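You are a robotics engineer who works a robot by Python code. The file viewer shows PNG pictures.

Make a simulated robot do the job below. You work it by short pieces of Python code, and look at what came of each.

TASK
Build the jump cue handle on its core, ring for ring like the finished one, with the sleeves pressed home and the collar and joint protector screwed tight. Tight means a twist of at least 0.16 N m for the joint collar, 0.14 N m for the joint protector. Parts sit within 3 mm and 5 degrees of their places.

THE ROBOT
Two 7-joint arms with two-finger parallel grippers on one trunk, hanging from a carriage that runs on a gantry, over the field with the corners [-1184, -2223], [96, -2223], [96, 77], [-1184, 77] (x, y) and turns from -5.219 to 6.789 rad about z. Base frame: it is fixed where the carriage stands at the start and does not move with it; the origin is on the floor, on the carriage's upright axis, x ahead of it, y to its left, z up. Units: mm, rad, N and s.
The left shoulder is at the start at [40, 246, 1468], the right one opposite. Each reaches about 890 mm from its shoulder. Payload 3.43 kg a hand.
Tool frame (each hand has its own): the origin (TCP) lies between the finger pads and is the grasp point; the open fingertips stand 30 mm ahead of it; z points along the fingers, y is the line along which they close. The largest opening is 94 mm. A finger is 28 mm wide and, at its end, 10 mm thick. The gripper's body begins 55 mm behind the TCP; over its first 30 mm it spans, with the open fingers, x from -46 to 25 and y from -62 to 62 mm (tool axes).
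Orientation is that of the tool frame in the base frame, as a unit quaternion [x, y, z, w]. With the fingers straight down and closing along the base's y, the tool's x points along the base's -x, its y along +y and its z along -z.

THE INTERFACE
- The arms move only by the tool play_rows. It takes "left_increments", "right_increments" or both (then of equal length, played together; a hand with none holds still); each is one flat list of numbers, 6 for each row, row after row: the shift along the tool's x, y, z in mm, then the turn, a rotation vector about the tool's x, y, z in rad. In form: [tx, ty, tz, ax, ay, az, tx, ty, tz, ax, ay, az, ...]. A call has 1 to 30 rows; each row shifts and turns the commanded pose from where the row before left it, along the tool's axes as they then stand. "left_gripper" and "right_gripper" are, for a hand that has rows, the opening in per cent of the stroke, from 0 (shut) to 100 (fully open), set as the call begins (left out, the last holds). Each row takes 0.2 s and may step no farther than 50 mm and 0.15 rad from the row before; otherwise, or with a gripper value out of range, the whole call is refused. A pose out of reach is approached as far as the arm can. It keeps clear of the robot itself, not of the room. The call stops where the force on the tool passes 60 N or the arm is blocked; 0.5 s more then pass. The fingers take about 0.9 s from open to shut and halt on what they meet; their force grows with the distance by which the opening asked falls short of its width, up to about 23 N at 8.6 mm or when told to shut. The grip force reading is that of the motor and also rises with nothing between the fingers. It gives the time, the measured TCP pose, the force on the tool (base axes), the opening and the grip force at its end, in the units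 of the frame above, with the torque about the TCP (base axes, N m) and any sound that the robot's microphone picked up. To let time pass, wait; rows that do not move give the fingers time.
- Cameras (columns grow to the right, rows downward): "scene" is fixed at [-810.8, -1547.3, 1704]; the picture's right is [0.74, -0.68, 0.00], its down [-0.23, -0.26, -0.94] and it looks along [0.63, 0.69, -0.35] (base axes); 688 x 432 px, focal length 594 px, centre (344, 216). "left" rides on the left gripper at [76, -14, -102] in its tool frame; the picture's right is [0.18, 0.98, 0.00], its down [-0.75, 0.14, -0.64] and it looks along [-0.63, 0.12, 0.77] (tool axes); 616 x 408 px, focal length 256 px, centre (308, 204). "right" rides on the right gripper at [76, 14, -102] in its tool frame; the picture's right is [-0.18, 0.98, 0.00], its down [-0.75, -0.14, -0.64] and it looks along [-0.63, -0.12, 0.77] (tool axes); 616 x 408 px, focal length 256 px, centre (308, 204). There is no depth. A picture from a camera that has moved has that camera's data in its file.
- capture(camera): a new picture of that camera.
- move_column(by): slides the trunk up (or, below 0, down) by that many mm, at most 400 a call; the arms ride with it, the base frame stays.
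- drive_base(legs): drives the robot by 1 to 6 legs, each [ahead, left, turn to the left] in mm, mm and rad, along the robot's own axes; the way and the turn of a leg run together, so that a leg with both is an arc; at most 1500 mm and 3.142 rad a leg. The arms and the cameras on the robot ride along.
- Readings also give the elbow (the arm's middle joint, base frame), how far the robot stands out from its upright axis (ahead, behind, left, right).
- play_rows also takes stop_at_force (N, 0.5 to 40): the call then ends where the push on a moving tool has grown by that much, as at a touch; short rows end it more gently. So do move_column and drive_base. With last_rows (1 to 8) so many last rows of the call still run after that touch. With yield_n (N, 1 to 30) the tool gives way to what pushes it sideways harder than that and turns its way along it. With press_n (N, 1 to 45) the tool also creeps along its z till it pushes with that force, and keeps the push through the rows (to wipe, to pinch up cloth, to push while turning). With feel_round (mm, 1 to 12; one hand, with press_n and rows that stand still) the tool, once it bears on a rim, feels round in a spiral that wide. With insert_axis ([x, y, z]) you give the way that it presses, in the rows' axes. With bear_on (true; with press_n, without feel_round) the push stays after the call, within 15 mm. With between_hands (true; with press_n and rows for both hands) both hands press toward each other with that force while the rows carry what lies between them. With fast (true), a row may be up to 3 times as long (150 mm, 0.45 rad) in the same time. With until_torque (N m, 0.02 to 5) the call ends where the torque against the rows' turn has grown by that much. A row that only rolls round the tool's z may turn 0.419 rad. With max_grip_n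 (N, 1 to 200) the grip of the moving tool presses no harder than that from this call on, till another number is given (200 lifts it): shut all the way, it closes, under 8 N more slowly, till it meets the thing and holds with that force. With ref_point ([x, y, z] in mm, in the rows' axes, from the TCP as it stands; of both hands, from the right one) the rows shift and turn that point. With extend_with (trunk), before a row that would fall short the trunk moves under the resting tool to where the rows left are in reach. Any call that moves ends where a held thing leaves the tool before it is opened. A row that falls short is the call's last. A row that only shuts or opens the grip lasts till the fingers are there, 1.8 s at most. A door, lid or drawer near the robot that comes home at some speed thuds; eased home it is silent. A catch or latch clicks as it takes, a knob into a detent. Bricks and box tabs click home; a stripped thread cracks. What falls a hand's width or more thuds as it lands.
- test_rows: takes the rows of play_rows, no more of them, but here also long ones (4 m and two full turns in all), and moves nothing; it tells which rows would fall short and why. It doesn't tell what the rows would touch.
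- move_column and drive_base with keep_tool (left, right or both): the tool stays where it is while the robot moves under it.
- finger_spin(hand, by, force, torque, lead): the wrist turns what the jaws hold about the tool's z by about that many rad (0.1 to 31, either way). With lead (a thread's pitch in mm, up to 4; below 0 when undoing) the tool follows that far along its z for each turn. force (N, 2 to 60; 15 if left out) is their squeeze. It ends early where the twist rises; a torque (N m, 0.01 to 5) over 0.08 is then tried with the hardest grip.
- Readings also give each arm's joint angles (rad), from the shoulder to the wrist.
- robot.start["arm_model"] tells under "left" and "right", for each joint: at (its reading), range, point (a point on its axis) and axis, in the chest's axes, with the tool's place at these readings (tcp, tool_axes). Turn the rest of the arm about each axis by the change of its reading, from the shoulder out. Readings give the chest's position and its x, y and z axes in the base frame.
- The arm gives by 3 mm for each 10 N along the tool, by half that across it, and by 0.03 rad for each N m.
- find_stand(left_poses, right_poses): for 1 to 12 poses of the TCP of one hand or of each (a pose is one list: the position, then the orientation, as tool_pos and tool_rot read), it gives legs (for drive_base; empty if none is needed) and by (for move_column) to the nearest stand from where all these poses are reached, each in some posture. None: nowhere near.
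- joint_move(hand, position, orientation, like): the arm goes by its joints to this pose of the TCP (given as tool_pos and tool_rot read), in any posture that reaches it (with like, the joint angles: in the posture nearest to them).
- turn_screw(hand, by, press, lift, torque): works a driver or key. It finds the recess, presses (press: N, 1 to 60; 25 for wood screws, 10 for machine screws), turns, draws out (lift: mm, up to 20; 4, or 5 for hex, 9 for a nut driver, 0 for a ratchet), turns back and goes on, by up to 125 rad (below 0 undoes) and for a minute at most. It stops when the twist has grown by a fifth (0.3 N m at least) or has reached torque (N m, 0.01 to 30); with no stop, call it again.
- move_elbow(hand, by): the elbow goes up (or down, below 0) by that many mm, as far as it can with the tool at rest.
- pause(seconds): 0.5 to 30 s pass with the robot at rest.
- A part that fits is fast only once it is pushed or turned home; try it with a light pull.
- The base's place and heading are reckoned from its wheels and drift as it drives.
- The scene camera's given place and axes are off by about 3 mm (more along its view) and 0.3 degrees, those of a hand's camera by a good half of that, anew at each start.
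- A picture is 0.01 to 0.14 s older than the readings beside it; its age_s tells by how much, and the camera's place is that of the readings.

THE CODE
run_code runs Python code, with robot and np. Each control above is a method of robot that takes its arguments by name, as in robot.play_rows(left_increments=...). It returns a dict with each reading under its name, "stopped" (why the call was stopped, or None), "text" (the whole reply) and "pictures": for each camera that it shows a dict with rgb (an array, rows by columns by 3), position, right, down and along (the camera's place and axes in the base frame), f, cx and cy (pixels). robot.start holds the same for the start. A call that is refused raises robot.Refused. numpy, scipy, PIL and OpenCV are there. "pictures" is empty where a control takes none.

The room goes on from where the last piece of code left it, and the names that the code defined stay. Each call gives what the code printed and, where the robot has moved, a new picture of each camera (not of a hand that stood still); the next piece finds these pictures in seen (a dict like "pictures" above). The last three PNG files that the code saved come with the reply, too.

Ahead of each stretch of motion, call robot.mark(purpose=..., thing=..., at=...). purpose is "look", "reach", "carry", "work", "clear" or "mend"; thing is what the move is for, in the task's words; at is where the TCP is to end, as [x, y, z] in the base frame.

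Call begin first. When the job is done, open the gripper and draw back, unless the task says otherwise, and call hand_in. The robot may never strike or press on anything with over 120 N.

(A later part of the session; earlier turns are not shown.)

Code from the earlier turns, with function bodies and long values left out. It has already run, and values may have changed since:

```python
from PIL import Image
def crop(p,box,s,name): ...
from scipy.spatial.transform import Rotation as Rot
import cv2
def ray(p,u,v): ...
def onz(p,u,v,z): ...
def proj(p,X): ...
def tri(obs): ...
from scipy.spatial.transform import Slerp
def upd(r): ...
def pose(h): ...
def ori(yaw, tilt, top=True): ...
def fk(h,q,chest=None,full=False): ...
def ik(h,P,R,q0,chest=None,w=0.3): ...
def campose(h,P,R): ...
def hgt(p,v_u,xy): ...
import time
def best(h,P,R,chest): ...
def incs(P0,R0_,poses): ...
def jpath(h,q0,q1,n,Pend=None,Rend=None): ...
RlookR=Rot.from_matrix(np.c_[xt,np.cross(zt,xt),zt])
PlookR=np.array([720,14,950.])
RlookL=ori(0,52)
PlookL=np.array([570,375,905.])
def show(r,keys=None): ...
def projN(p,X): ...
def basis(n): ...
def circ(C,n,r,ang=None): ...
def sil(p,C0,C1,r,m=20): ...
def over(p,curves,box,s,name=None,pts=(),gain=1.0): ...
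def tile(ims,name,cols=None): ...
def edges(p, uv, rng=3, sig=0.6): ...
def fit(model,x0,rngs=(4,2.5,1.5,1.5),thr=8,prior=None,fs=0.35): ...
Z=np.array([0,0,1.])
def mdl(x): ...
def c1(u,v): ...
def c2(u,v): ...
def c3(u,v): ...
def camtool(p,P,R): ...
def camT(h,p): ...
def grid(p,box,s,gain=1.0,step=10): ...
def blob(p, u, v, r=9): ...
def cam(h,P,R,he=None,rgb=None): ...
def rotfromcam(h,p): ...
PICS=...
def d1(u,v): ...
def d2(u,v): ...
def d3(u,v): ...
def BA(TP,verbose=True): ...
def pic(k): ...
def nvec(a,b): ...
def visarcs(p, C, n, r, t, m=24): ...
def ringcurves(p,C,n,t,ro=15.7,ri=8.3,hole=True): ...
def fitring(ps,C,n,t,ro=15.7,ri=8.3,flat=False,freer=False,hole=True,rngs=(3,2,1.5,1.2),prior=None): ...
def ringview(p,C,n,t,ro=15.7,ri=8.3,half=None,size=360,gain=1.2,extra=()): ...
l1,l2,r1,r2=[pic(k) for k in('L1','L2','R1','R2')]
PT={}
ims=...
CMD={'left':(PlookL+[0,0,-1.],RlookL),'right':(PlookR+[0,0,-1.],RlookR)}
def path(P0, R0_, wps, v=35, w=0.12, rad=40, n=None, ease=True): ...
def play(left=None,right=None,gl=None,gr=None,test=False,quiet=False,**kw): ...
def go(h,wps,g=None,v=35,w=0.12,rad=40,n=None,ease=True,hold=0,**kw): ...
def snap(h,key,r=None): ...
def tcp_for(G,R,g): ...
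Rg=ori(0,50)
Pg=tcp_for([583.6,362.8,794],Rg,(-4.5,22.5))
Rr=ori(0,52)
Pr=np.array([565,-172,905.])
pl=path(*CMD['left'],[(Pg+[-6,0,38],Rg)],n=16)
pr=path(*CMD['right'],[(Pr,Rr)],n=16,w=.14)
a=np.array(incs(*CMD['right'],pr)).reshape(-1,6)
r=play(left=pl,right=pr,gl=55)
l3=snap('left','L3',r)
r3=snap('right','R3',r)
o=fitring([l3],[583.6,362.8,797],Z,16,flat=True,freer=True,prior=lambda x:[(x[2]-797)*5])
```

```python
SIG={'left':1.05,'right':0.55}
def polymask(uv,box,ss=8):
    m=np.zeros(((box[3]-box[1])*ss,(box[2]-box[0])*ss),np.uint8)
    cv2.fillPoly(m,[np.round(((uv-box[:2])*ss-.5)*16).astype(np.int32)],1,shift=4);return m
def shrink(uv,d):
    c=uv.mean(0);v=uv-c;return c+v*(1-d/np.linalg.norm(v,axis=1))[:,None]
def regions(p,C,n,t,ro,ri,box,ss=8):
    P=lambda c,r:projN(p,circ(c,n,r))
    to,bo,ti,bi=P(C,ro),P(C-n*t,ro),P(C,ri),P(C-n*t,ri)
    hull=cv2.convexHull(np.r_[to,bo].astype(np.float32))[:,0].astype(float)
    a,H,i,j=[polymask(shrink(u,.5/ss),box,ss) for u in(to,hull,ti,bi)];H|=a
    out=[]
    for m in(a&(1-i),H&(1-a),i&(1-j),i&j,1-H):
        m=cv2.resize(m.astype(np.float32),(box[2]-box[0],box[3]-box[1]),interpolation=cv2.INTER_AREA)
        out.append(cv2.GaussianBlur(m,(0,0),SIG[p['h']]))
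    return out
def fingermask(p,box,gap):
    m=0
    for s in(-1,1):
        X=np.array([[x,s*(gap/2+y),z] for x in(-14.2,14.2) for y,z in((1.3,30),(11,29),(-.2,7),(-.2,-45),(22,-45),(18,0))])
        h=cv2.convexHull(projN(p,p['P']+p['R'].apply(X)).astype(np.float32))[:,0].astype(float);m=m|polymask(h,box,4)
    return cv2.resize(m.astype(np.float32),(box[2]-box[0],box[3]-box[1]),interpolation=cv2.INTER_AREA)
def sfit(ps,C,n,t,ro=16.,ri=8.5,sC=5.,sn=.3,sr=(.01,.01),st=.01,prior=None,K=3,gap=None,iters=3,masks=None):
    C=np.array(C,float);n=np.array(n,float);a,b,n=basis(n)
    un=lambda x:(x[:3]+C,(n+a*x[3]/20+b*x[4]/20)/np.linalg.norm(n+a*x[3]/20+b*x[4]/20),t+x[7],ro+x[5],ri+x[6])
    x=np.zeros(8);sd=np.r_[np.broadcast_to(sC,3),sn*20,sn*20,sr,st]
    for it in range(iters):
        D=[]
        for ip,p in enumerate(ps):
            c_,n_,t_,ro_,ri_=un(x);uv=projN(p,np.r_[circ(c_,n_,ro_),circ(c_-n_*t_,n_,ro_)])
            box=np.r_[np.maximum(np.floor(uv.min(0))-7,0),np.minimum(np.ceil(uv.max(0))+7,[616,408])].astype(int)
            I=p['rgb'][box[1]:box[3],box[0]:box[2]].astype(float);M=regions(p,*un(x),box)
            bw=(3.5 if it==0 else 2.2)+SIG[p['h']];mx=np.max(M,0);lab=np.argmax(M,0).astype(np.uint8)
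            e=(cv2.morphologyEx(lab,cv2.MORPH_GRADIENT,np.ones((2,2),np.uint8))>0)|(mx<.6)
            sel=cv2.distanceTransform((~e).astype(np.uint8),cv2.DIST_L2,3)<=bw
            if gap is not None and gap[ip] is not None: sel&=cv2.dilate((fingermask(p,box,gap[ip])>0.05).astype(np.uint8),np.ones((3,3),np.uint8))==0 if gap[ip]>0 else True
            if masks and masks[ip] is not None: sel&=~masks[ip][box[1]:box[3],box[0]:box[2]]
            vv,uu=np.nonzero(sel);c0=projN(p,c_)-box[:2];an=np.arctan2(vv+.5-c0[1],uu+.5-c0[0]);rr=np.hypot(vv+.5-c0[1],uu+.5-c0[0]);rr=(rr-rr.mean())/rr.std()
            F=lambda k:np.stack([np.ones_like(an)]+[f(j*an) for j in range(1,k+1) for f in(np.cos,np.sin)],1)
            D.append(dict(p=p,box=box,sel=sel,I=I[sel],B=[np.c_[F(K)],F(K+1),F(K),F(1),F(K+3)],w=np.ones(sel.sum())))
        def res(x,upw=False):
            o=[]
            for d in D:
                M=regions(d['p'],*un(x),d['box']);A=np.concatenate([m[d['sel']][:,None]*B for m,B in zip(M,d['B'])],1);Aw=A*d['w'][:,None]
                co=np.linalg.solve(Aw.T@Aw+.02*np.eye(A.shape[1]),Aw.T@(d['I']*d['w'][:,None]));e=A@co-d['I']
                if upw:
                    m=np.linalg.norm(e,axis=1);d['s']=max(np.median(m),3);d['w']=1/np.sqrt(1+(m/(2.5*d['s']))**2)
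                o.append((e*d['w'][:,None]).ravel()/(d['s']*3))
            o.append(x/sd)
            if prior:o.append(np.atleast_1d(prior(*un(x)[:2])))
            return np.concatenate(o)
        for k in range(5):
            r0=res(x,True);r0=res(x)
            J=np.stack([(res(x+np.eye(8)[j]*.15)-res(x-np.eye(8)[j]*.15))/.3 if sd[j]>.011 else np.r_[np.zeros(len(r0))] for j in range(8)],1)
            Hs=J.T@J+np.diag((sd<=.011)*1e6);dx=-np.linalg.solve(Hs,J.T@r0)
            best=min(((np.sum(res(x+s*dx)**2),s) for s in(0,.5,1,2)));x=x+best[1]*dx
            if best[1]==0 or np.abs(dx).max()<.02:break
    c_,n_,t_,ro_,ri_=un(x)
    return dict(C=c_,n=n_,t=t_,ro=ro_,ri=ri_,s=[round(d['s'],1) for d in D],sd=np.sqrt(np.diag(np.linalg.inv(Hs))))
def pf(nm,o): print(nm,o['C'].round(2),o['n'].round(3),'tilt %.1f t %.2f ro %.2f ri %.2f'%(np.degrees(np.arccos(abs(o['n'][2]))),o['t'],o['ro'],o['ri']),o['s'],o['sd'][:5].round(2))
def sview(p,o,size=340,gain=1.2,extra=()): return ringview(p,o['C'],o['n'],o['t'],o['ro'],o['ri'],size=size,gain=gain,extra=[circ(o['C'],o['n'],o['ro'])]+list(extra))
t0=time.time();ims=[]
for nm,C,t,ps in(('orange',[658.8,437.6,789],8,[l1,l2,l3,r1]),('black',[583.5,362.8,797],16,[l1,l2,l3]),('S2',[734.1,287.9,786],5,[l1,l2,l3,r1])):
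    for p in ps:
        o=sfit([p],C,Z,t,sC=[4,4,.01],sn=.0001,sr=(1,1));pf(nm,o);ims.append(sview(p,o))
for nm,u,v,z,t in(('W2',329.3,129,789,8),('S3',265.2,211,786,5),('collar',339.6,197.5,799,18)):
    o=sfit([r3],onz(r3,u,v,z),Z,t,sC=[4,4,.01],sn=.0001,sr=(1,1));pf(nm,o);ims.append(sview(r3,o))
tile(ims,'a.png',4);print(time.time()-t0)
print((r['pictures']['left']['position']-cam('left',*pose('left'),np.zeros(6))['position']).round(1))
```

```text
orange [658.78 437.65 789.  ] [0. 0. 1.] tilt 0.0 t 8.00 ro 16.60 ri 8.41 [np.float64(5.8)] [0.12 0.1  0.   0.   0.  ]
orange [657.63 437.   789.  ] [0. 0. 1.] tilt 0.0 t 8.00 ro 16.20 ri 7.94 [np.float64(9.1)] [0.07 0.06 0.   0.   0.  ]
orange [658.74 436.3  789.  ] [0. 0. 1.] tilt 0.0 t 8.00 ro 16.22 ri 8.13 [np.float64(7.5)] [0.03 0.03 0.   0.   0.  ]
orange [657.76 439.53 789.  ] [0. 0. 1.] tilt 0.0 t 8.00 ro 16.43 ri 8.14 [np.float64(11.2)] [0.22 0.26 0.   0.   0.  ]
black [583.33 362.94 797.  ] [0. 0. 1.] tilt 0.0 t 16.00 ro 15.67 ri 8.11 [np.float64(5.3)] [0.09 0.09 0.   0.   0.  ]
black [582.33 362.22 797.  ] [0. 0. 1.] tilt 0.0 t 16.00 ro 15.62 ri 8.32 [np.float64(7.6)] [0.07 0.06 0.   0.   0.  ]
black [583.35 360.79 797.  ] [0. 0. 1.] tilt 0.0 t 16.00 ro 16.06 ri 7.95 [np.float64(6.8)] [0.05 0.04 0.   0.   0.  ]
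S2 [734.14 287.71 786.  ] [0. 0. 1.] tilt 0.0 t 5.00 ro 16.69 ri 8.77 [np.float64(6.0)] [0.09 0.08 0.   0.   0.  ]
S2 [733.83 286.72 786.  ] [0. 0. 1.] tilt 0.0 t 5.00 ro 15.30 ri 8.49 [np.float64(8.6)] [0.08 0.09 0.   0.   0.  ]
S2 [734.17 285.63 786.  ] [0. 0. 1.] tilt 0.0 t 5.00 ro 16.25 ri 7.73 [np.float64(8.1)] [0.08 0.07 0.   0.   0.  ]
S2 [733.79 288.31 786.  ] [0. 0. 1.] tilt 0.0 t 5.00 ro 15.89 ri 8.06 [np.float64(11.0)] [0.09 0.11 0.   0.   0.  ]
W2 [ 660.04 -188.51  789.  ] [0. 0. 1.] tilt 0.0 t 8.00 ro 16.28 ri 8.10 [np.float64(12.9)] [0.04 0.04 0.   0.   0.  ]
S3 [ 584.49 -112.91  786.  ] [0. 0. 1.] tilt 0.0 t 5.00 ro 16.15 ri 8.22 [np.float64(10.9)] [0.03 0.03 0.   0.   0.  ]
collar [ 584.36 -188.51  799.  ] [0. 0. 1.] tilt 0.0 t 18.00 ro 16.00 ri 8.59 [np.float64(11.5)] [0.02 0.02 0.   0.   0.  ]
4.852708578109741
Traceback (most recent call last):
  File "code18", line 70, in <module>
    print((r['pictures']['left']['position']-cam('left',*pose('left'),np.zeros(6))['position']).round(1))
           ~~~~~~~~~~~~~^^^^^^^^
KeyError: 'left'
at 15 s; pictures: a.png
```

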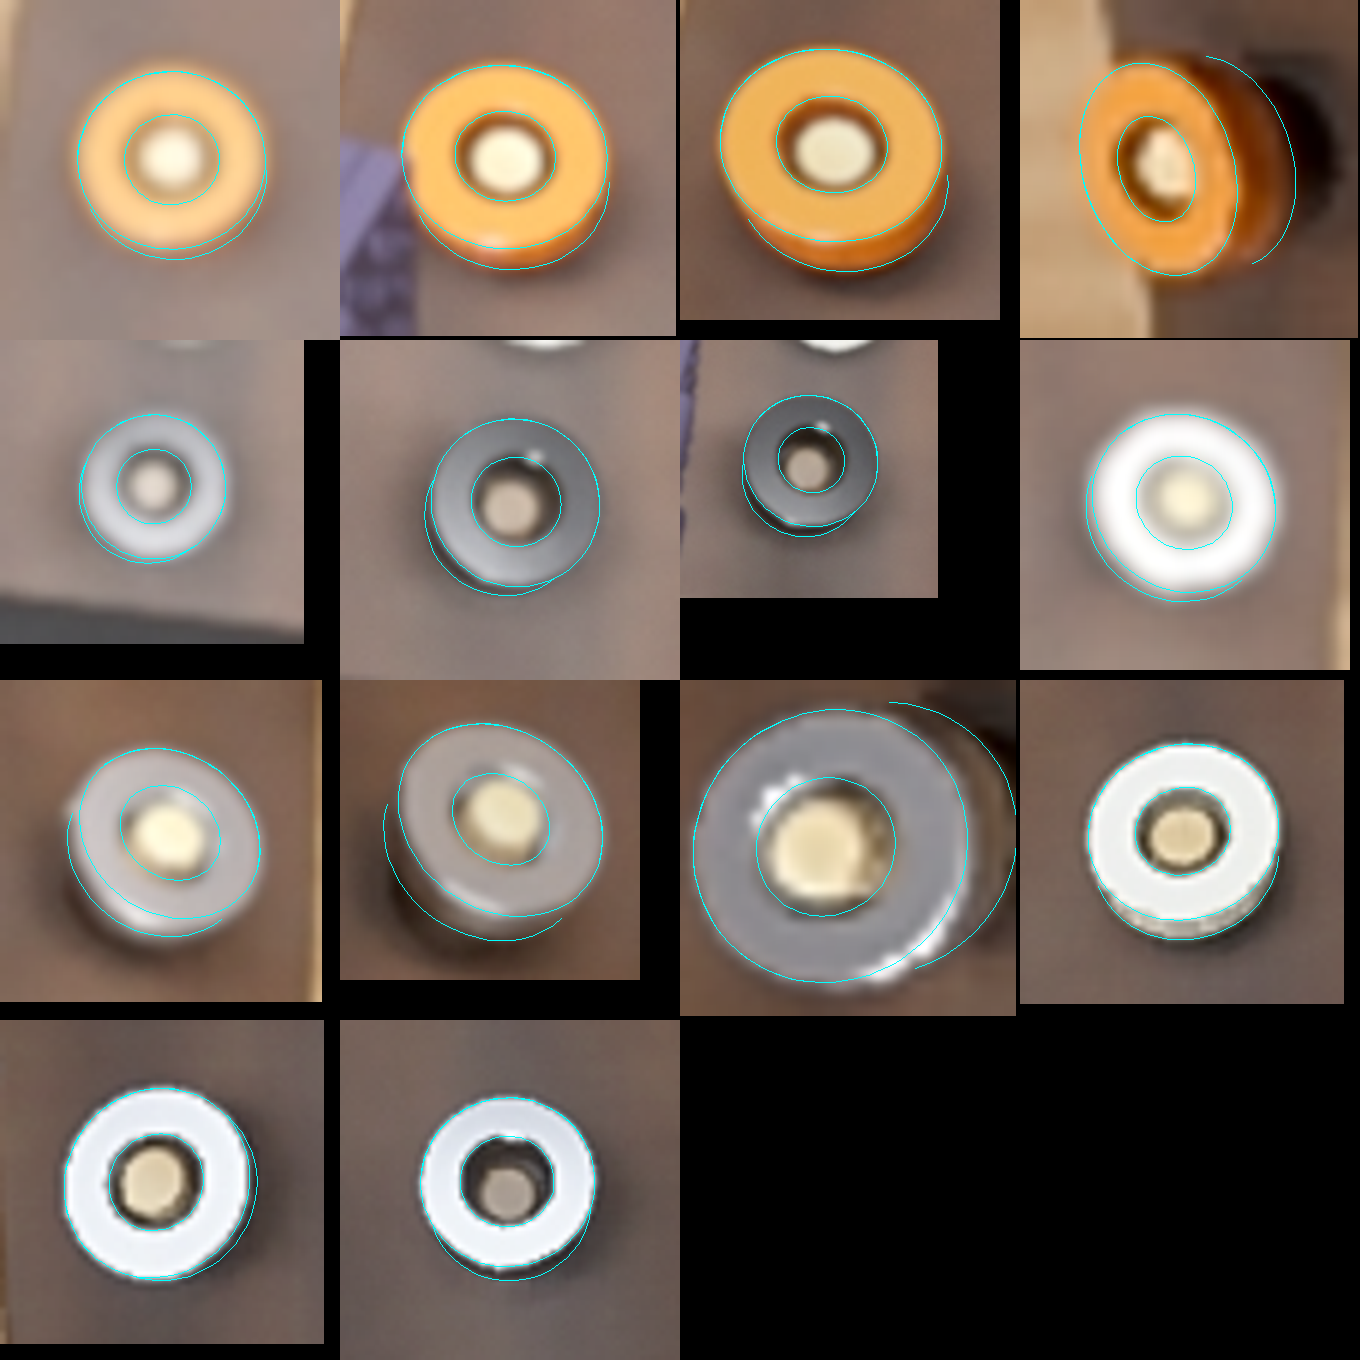

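```python
def mdl(x):
    o=[]
    for p,z0,z1 in((r1,930,1000),(l1,880,1030),(l2,805,870),(r3,805,860),(r2,797,804)):
        o+=[(p,c) for c in sil(p,[x[0],x[1],z0],[x[0],x[1],z1],x[2],40)]
    return o
x,res,obs=fit(mdl,[666,100,8],rngs=(4,2,1.5));print('core',x,res);CORE=x[:2].copy()
go('left',[(Pg,Rg)],v=12)
r=go('left',[(Pg,Rg)],g=0,n=1)
lg=snap('left','L4')
robot.mark(purpose='carry',thing='black butt sleeve',at=tcp_for([*CORE,806],ori(-40,50),(-4.5,22.5)).tolist())
r=go('left',[(Pg+[0,0,22],Rg)],v=12,ease=False)
RcL=ori(-40,50);hd=np.array([np.cos(np.radians(-40)),np.sin(np.radians(-40)),0])
Pv=tcp_for(np.r_[CORE,1088]-hd*34,RcL,(-4.5,22.5))
if not r['stopped'] and r['left_finger_gap']>25:
    r=go('left',[(np.array([590,260,1060.]),ori(-28,50)),(Pv,RcL)],rad=90)
    l5=snap('left','L5');crop(l5,(230,80,390,260),6,'a.png')
    print((seen['left']['position']-cam('left',*pose('left'),np.zeros(6))['position']).round(1))
```

```text
core [666.26926344 100.66636334   7.93196036] 0.25276253613609045
t 16.8 stopped: None
left [569.5, 362.0, 812.3] F [-0.3, 0.7, 0.6] T [-0.02, 0.01, 0.0] gap 51.2 g 0.0 q [0.093, 1.011, -0.82, 1.988, 0.148, -0.803, -2.051]
  | left joints allow a turn about the tool's z of: [1.047, -4.189]
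  err left [ 0.2 -0.8  0.4] [0.001  0.0035 0.0027]
t 18.0 stopped: None
left [569.4, 361.8, 812.3] F [0.0, 0.4, -0.5] T [0.0, -0.04, 0.02] gap 29.8 g 23.1 q [0.093, 1.011, -0.82, 1.988, 0.148, -0.803, -2.051]
  | left joints allow a turn about the tool's z of: [1.047, -4.189]
  err left [ 0.1 -1.   0.4] [0.001  0.0035 0.0027]
t 18.9 stopped: None
left [569.2, 362.2, 833.9] F [0.3, 0.0, -0.2] T [0.01, -0.03, 0.01] gap 29.8 g 23.1 q [0.098, 1.045, -0.789, 2.046, 0.087, -0.841, -1.998]
  | left joints allow a turn about the tool's z of: [1.222, -4.189]
  err left [-0.1 -0.6 -0. ] [0.001  0.0017 0.0027]
t 22.2 stopped: None
left [628.9, 130.7, 1107.1] F [-0.4, -0.5, 0.0] T [-0.01, 0.02, -0.01] gap 29.8 g 22.8 q [1.119, 0.668, -0.876, 2.047, -1.244, -0.536, -1.279]
  | left joints allow a turn about the tool's z of: [1.745, -4.189]
  err left [-0.3 -1.   1.2] [-0.0013 -0.0037 -0.002 ]
[ -81.5  215.7 -255.7]
at 22 s; pictures: scene, left, a.png
```

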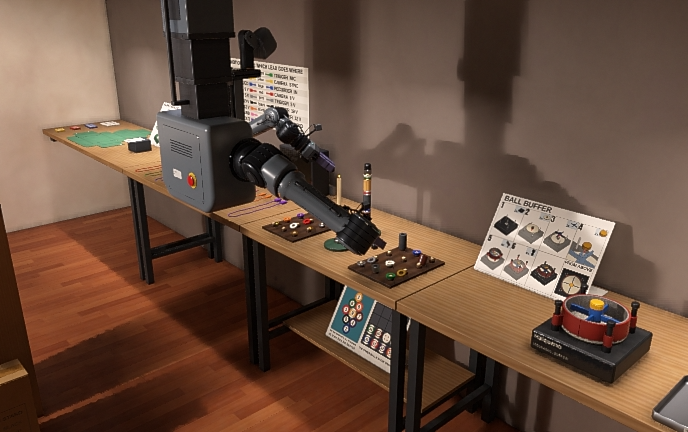

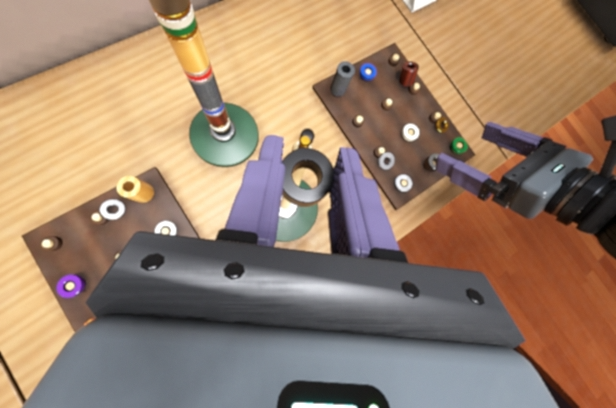

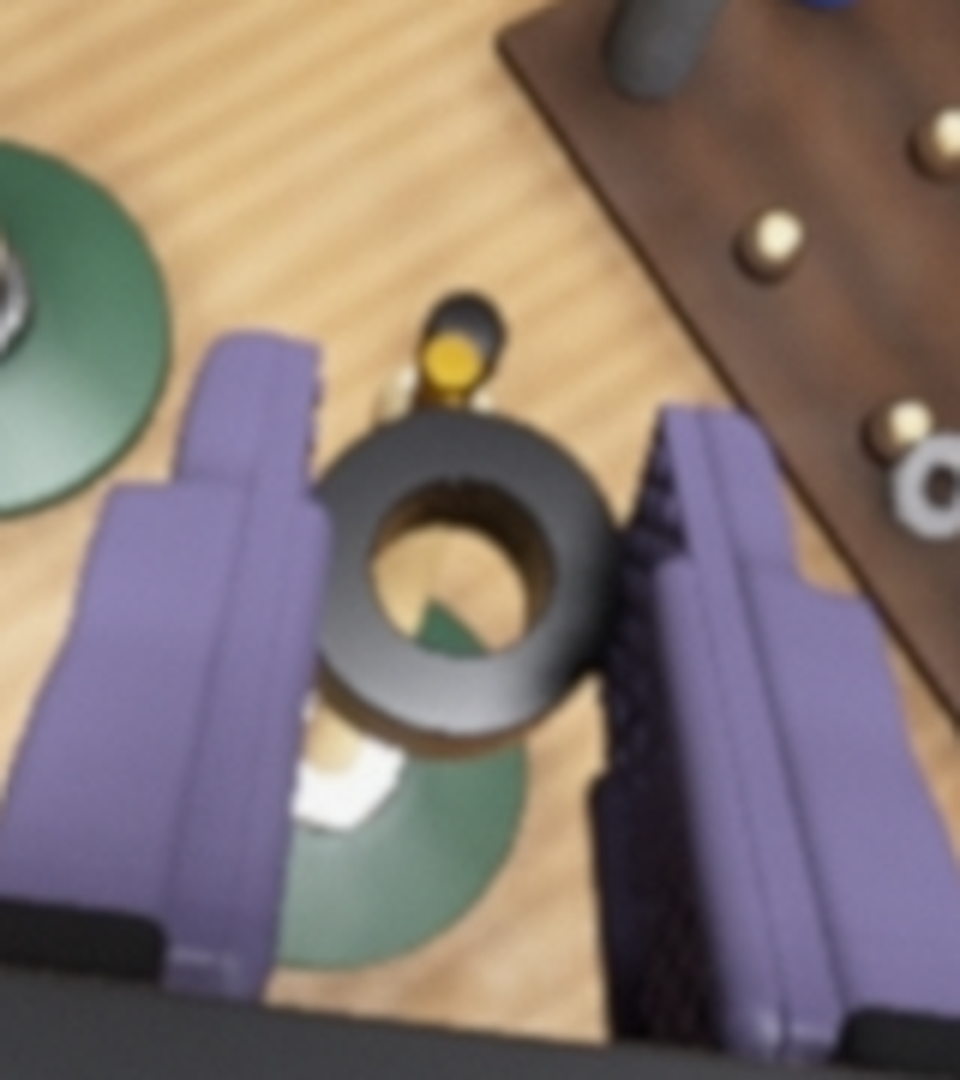

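```python
def tcam(p): return cam(p['h'],np.zeros(3),Rot.identity(),rgb=p['rgb'])
def nT(th): return np.array([np.sin(np.radians(th)),0,-np.cos(np.radians(th))])
def inhand(p,C,n,t,gap,ro=16.,ri=8.2,**kw):
    c=tcam(p);o=sfit([c],C,n,t,ro=ro,ri=ri,gap=[gap],sC=kw.pop('sC',2.),sn=kw.pop('sn',.08),sr=kw.pop('sr',(.01,.3)),**kw)
    print('inhand C',o['C'].round(2),'theta %.1f ny %.3f ro %.2f ri %.2f'%(np.degrees(np.arctan2(o['n'][0],-o['n'][2])),o['n'][1],o['ro'],o['ri']),o['s'],o['sd'][:5].round(2));return o,c
g=np.array([-4.5,0,22.5]);ims=[]
for p in(pic('L4'),l5):
    o,c=inhand(p,g+3*nT(50),nT(50),16,29.8);ims.append(sview(c,o,600,1.6))
print('expected',g+3*nT(50))
tile(ims,'a.png')
b=blob(l5,305.3,140.3,4.5);print(b)
for z in(1055,1058,1061,1064): print(z,onz(l5,b[0],b[1],z).round(2),onz(l1,601,152.5,z).round(1))
tile([grid(l5,(285,120,325,160),16,1,5),grid(l1,(576,135,616,175),16,1,5)],'b.png')
```

```text
inhand C [-1.19 -0.27 19.76] theta 51.5 ny 0.020 ro 16.00 ri 8.22 [np.float64(8.4)] [0.19 0.07 0.23 0.11 0.13]
inhand C [-2.5  -0.06 21.98] theta 49.0 ny -0.020 ro 16.00 ri 8.60 [np.float64(14.4)] [0.16 0.09 0.2  0.13 0.14]
expected [-2.20186667  0.         20.57163717]
[305.6  139.93   4.71   4.42  -0.93]
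1055 [ 669.42   97.22 1055.  ] [ 672.4   88.9 1055. ]
1058 [ 668.52   98.29 1058.  ] [ 670.3   93.7 1058. ]
1061 [ 667.61   99.35 1061.  ] [ 668.2   98.5 1061. ]
1064 [ 666.71  100.42 1064.  ] [ 666.   103.3 1064. ]
at 22 s; pictures: a.png, b.png
```

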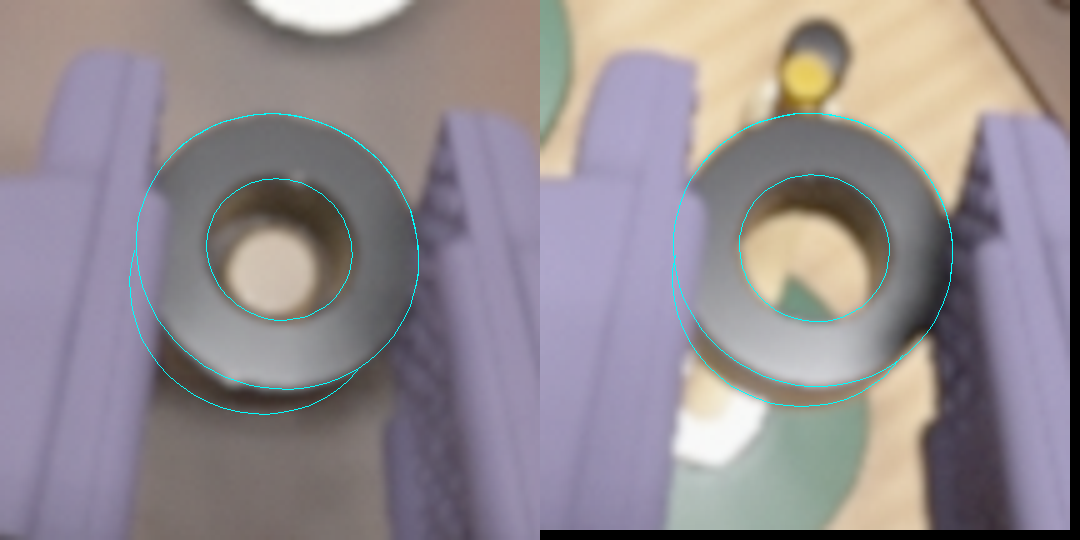

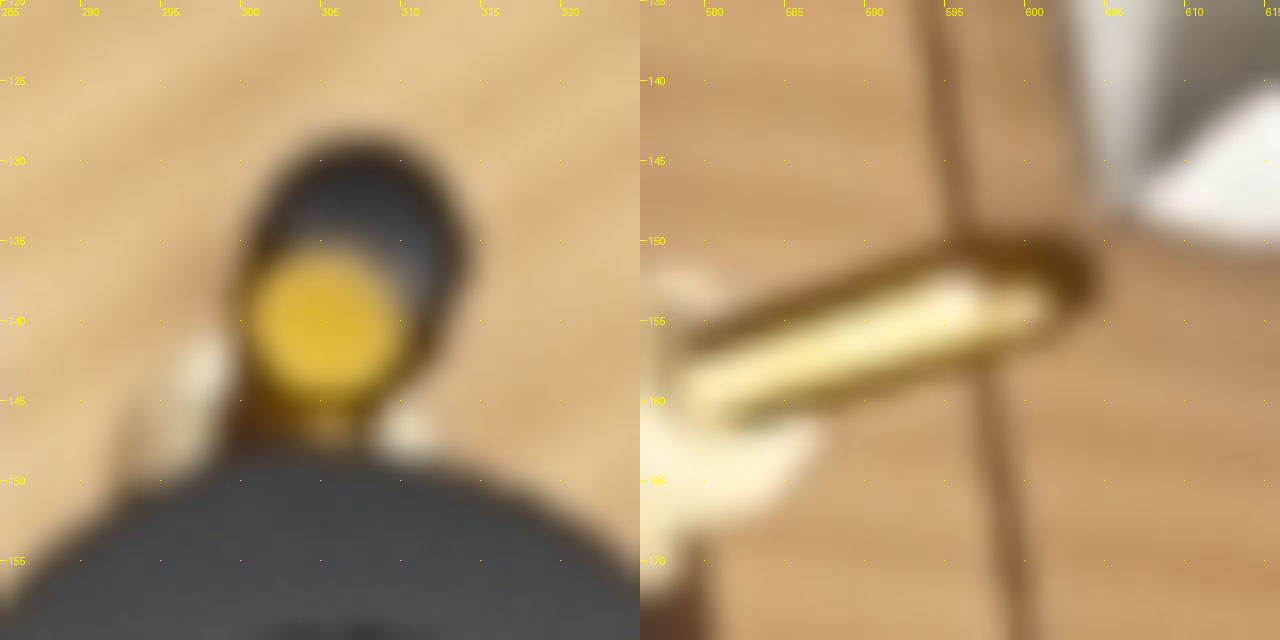

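```python
HOLD={}
def setheld(h,C,n,t,yaw):
    n=np.array(n,float)/np.linalg.norm(n);th=np.degrees(np.arctan2(n[0],-n[2]));R=ori(yaw,th)
    v=R.apply(n);ax=np.cross(v,Z);R=Rot.from_rotvec(ax)*R
    HOLD[h]=dict(C=np.array(C,float),n=n,t=t,R=R)
def at(h,xy,zb):
    H=HOLD[h];return (np.r_[xy,zb+H['t']]-H['R'].apply(H['C']),H['R'])
def where(h,meas=False):
    H=HOLD[h];P,R=pose(h) if meas else CMD[h];return (P+R.apply(H['C']-H['n']*H['t'])).round(2)
TOP={'left':np.array([667.4,100.3])}
setheld('left',[-1.85,-.1,20.9],nT(50),16,-40)
go('left',[at('left',TOP['left'],1069),at('left',TOP['left'],1052)],v=14,rad=8)
r=go('left',[at('left',TOP['left'],1026)],v=4,ease=False,stop_at_force=4,hold=2)
print(where('left'),where('left',1))
l6=snap('left','L6');crop(l6,(250,120,370,240),7,'a.png')
```

```text
t 23.6 stopped: None
left [655.9, 108.4, 1082.1] F [-0.3, 0.3, -1.5] T [-0.02, -0.01, 0.01] gap 29.8 g 23.5 q [1.096, 0.599, -0.923, 1.927, -1.15, -0.579, -1.396]
  | left joints allow a turn about the tool's z of: [1.745, -4.538]
  err left [-0.1 -1.4 -0.8] [-0.0013 -0.0037 -0.002 ]
t 24.8 stopped: stopped in row 4 (left hand): the force on the tool changed by as much as was asked; the commanded pose now lies on the row's line, as far along as the tool got
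left [655.9, 109.0, 1076.8] F [-0.5, 0.4, 1.0] T [0.0, 0.03, 0.0] gap 29.8 g 23.1 q [1.086, 0.602, -0.927, 1.925, -1.134, -0.583, -1.41]
  | left joints allow a turn about the tool's z of: [1.745, -4.538] / stopped in row 4 (left hand): the force on the tool changed by as much as was asked; the commanded pose now lies on the row's line, as far along as the tool got
  err left [-0.1 -0.8 19.9] [-0.0013 -0.0037 -0.002 ]
[ 667.41   99.49 1046.  ] [ 667.41   99.49 1046.  ]
at 25 s; pictures: scene, left, a.png
```

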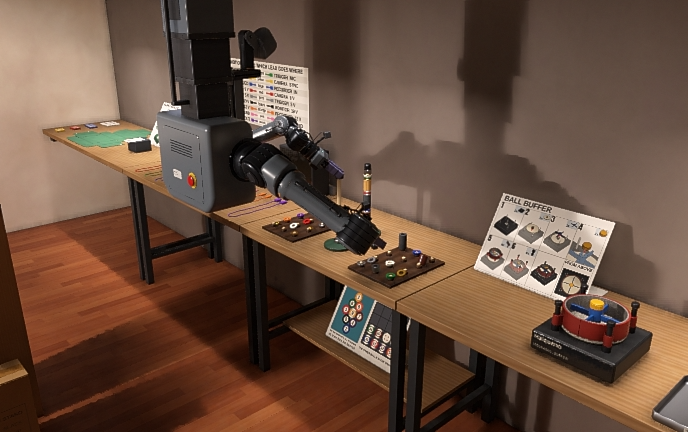

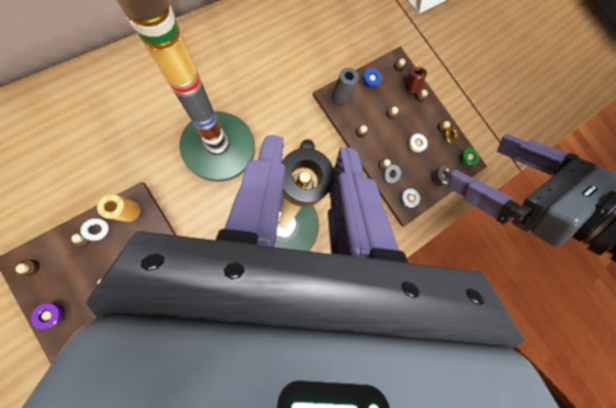

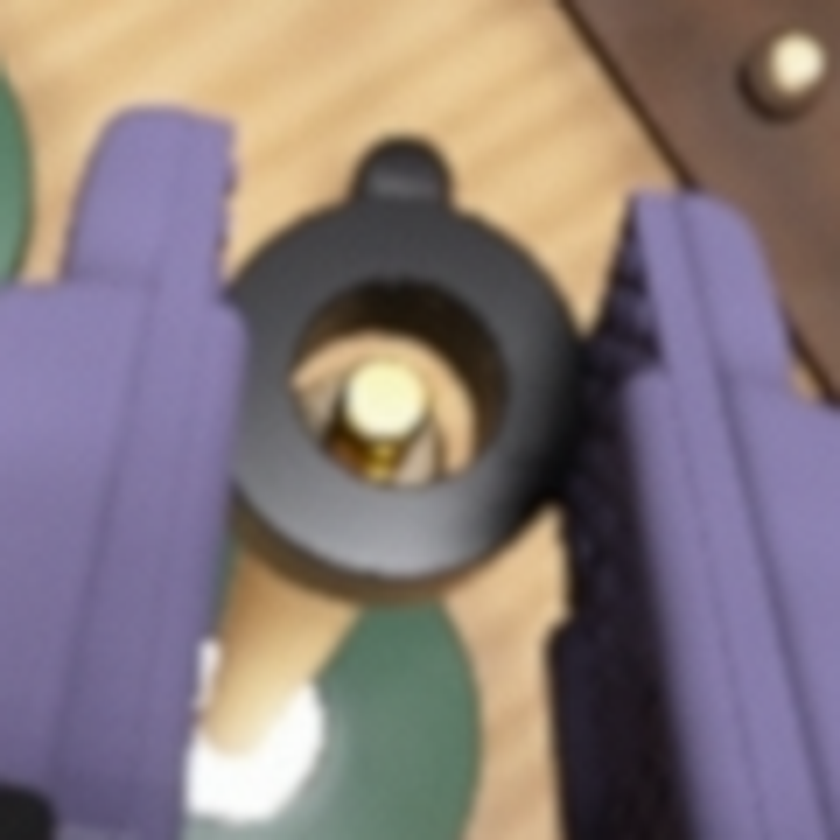

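```python
o,c=inhand(l6,[-1.85,-.1,20.9],nT(50),16,29.8)
b6=blob(l6,305,177,5.5);print(b6)
print(tri([(l5,b[0],b[1]),(l6,b6[0],b6[1])]),tri([(l5,b[0],b[1]),(l6,b6[0],b6[1]),(l1,601,152.5)]))
Ctop=l6['P']+l6['R'].apply(o['C']);print('bore top',Ctop,'pin',onz(l6,b6[0],b6[1],1061),onz(l6,b6[0],b6[1],1059))
Ctop=l6['P']+l6['R'].apply([-1.85,-.1,20.9]);print(Ctop)
pn=onz(l6,b6[0],b6[1],1061)
over(l6,[circ(pn,Z,3.2),circ(pn-[0,0,15],Z,6),circ(pn-[0,0,17],Z,7.8),circ(Ctop,Z,8.2),circ(Ctop-[0,0,16],Z,8.2)]+sil(l6,np.r_[pn[:2],793],np.r_[pn[:2],1040],7.8)+[circ(np.r_[pn[:2],793],Z,21)],(270,145,340,245),11,'a.png')
```

```text
inhand C [-2.530e+00  1.000e-02  2.209e+01] theta 49.7 ny -0.008 ro 16.00 ri 8.78 [np.float64(12.9)] [0.14 0.07 0.19 0.11 0.14]
[304.94 177.29   5.3    5.1   -0.39]
(array([ 665. ,  103.2, 1070.5]), [array([-0.8, -0. ]), array([ 1., -0.])]) (array([ 666.9,  100.8, 1062.6]), [array([-0.9,  0.8]), array([ 0.8, -1.1]), array([0.3, 0.1])])
bore top [ 667.66867735   99.0924474  1060.74390884] pin [ 666.89798987  101.10267982 1061.        ] [ 667.23502351  100.57246248 1059.        ]
[ 667.36747372   99.48787055 1062.02641073]
at 25 s; pictures: a.png
```

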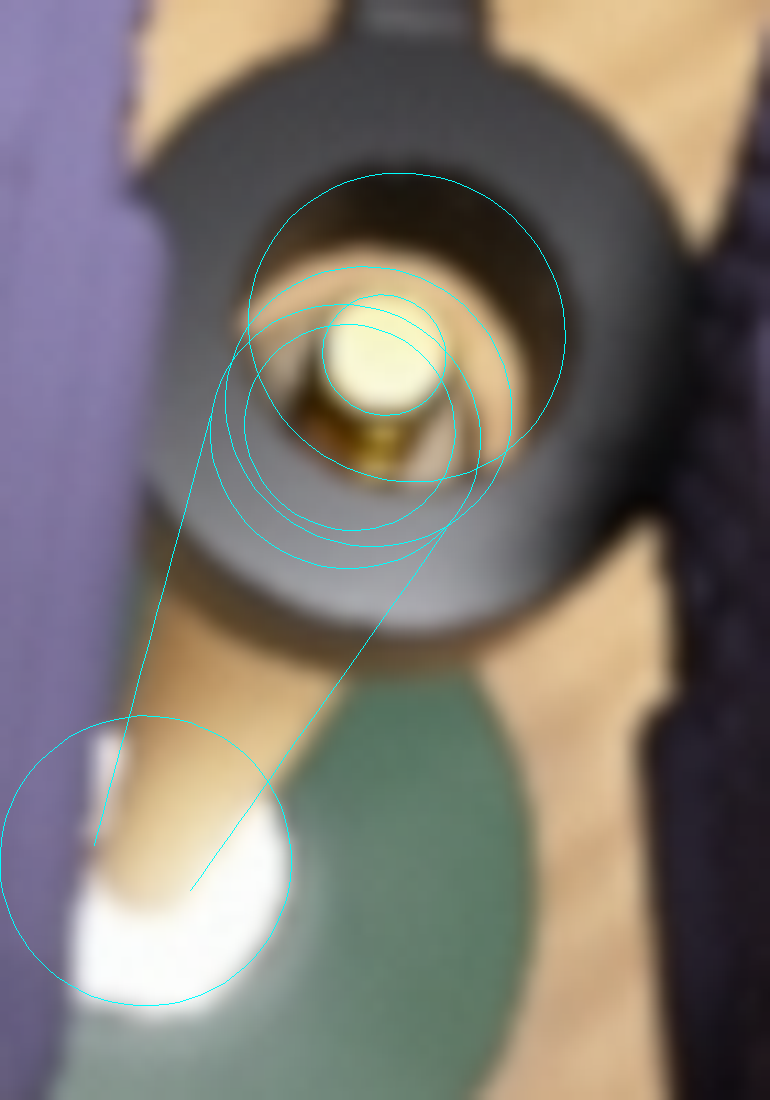

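```python
BIAS={'left':np.array([-.1,-.8,0]),'right':np.zeros(3)}
def play(left=None,right=None,gl=None,gr=None,test=False,quiet=False,**kw):
    tr={h:list(p) for h,p in(('left',left),('right',right)) if p is not None};n=max(len(p) for p in tr.values())
    for h in tr: tr[h]+=[tr[h][-1]]*(n-len(tr[h]))
    if test:
        k=max(1,-(-n//30));a={h+'_increments':incs(*CMD[h],(tr[h][::-1][::k])[::-1]) for h in tr};t=robot.test_rows(**a)['text'];print('test',n,t);return t
    nch=-(-n//30);per=-(-n//nch)
    for i in range(0,n,per):
        a={h+'_increments':incs(*CMD[h],tr[h][i:i+per]) for h in tr};c0=dict(CMD)
        if i==0:
            if gl is not None:a['left_gripper']=float(gl)
            if gr is not None:a['right_gripper']=float(gr)
        r=robot.play_rows(**a,**kw);upd(r)
        for h in tr: CMD[h]=tr[h][i:i+per][-1]
        if r['stopped']:
            for h in tr:
                P=pose(h)[0]-BIAS[h];W=[c0[h]]+tr[h][i:i+per];cand=[]
                for (a0,ra),(b0,rb) in zip(W,W[1:]):
                    d=b0-a0;s=np.clip((P-a0)@d/(d@d+1e-9),0,1);cand.append((np.linalg.norm(a0+s*d-P),a0+s*d,ra*Rot.from_rotvec(s*(ra.inv()*rb).as_rotvec())))
                e,Pc,Rc=min(cand,key=lambda c:c[0]);CMD[h]=(Pc,Rc) if e<4 else pose(h)
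            break
    for h in tr:
        P,R=pose(h);e=P-CMD[h][0];er=(R*CMD[h][1].inv()).as_rotvec()
        if not quiet:
            ex=[l for l in r['text'].split('\n') if not l.startswith(('left_','right_','time','trunk travel','robot x','stands out','chest','left joints allow','right joints allow'))]
            print('t',r['time'],h,P,'F',r[h+'_force'],'T',r[h+'_torque'],'gap',r[h+'_finger_gap'],'g',r[h+'_grasp_force'],'err',e.round(1),er.round(4),'|',' / '.join(ex))
        if not r['stopped'] and np.linalg.norm(e)<3: BIAS[h]=e
    return r
CMD['left']=(pose('left')[0]-BIAS['left'],HOLD['left']['R'])
P=CMD['left'][0]+[-.75,1.9,0];Rh=HOLD['left']['R']
HOLD['left']['C']=np.array([-2.5,0,22.]);
r=play(left=[(P+[0,0,.8],Rh)]+[(P-[0,0,3*k],Rh) for k in range(0,8)]+[(P-[0,0,21],Rh)]*2,stop_at_force=5)
print(where('left'),where('left',1))
l7=snap('left','L7');crop(l7,(250,120,370,240),7,'a.png')
```

```text
t 27.2 left [ 654.5  110.8 1057. ] F [0.6, 0.0, 0.1] T [-0.03, 0.01, 0.01] gap 29.8 g 23.1 err [-0.8 -0.9  1.2] [-0.0013 -0.0037 -0.002 ] | 
[ 666.93  101.9  1023.74] [ 666.28  100.94 1025.  ]
at 27 s; pictures: scene, left, a.png
```

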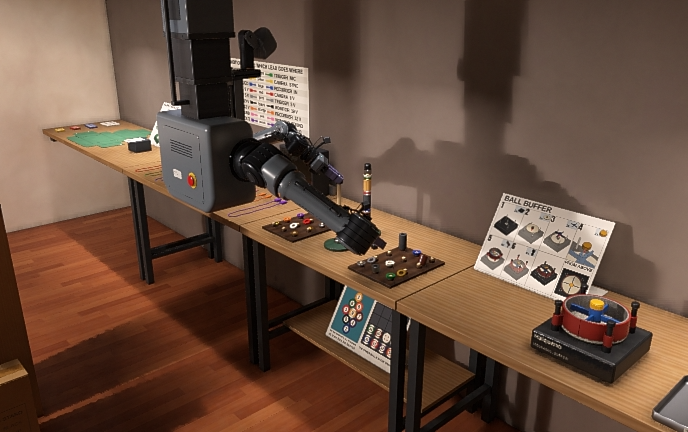

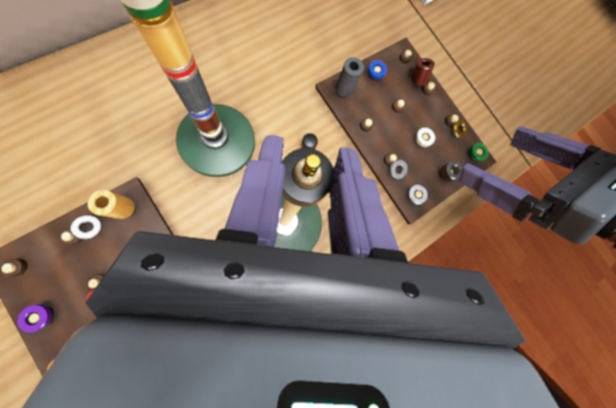

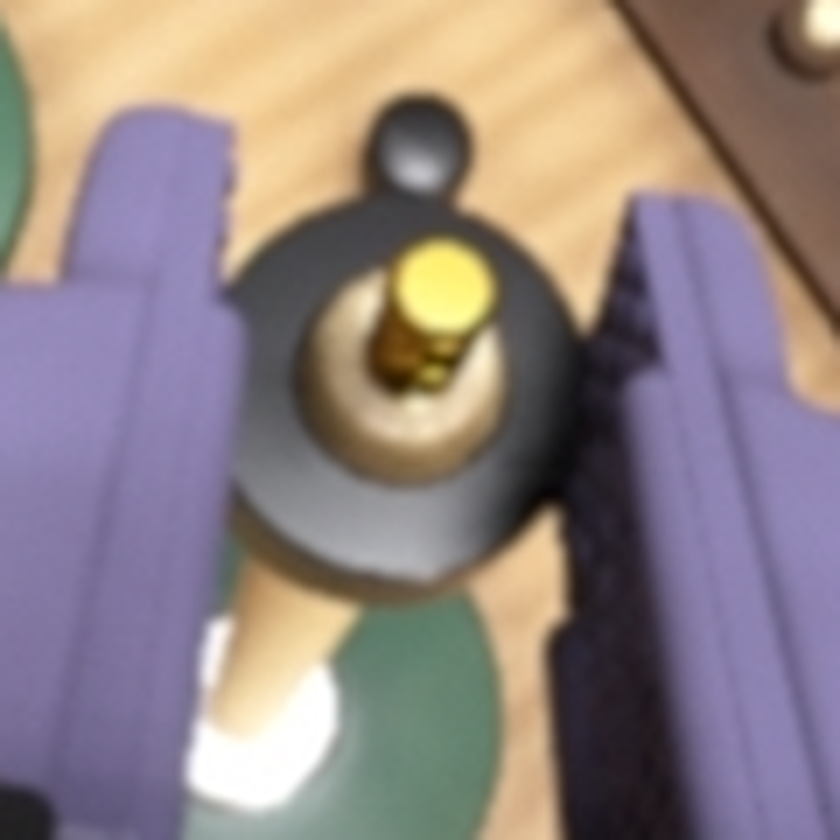

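```python
r=go('left',[at('left',[666.8,102.0],925)],v=5,ease=False,stop_at_force=6,hold=2)
print(where('left'),where('left',1))
l8=snap('left','L8');Image.fromarray(l8['rgb']).save('a.png')
if not r['stopped'] and np.linalg.norm(r['left_force'])<4:
    r=go('left',[at('left',[666.6,102.1],790)],v=5,ease=False,stop_at_force=6,hold=2)
    print(where('left'),where('left',1))
l9=snap('left','L9');crop(l9,(230,100,390,260),6,'b.png')
```

```text
t 31.8 left [655.5 112.5 955.6] F [-0.5, 0.2, -0.1] T [-0.02, 0.01, -0.06] gap 29.8 g 23.2 err [ 0.4  0.7 -1.5] [-0.0022 -0.0062 -0.0023] | 
[666.8 102.  925. ] [667.36 102.6  923.64]
t 38.0 left [656.  110.7 823.8] F [-0.2, 0.0, 4.7] T [0.03, 0.04, 0.01] gap 29.8 g 22.7 err [ 1.1 -1.2  1.7] [-0.003  -0.0059 -0.0006] | 
[666.6 102.1 790. ] [667.86 100.8  791.84]
at 38 s; pictures: scene, left, a.png, b.png
```

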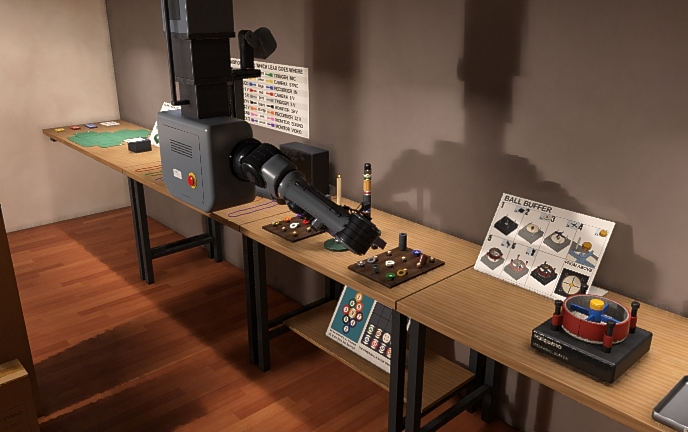

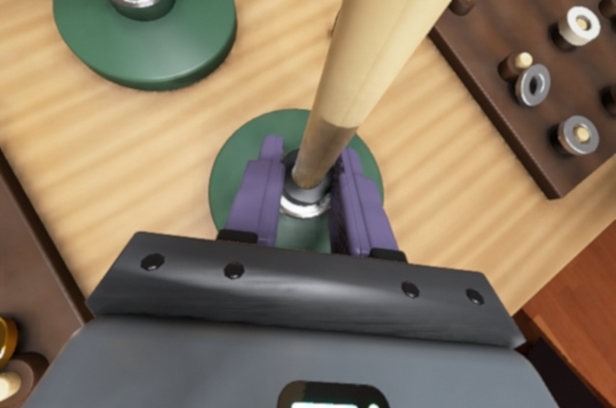

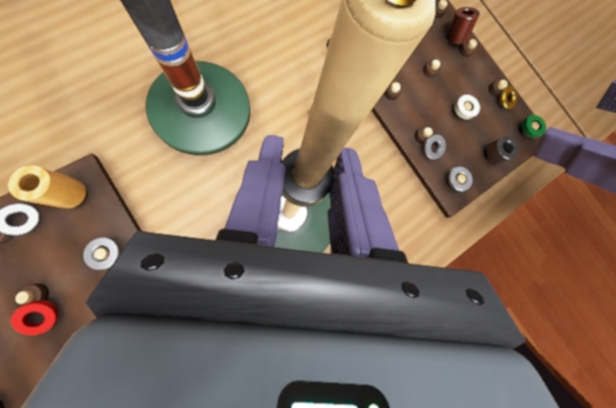

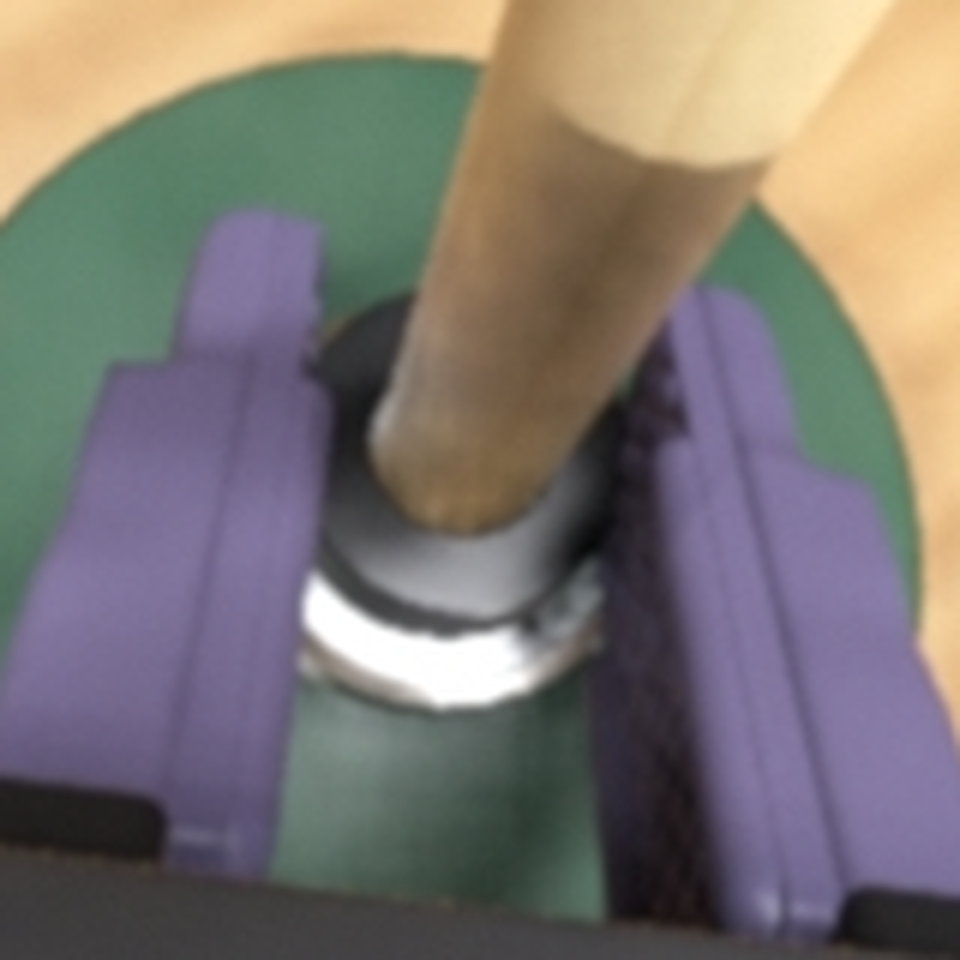

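```python
robot.mark(purpose='work',thing='black butt sleeve',at=at('left',[666.6,102.1],787)[0].tolist())
r=go('left',[at('left',[666.6,102.1],786.5)],n=3,ease=False,hold=3)
print(where('left'),where('left',1))
l10=snap('left','L10')
def mk(p):
    return over(p,[circ(p['P']+p['R'].apply(HOLD['left']['C']),Z,16),circ([666.6,102,791],Z,21.5)],(250,120,370,240),6,gain=1.3)
tile([mk(l9),mk(l10)],'a.png')
```

```text
t 39.3 left [656.1 110.7 823.7] F [-2.5, 0.2, 10.3] T [0.04, 0.05, -0.01] gap 29.8 g 23.0 err [ 1.2 -1.2  5.1] [-0.0074 -0.0071 -0.0067] | 
[666.6 102.1 786.5] [667.94 100.58 791.8 ]
at 39 s; pictures: scene, a.png
```

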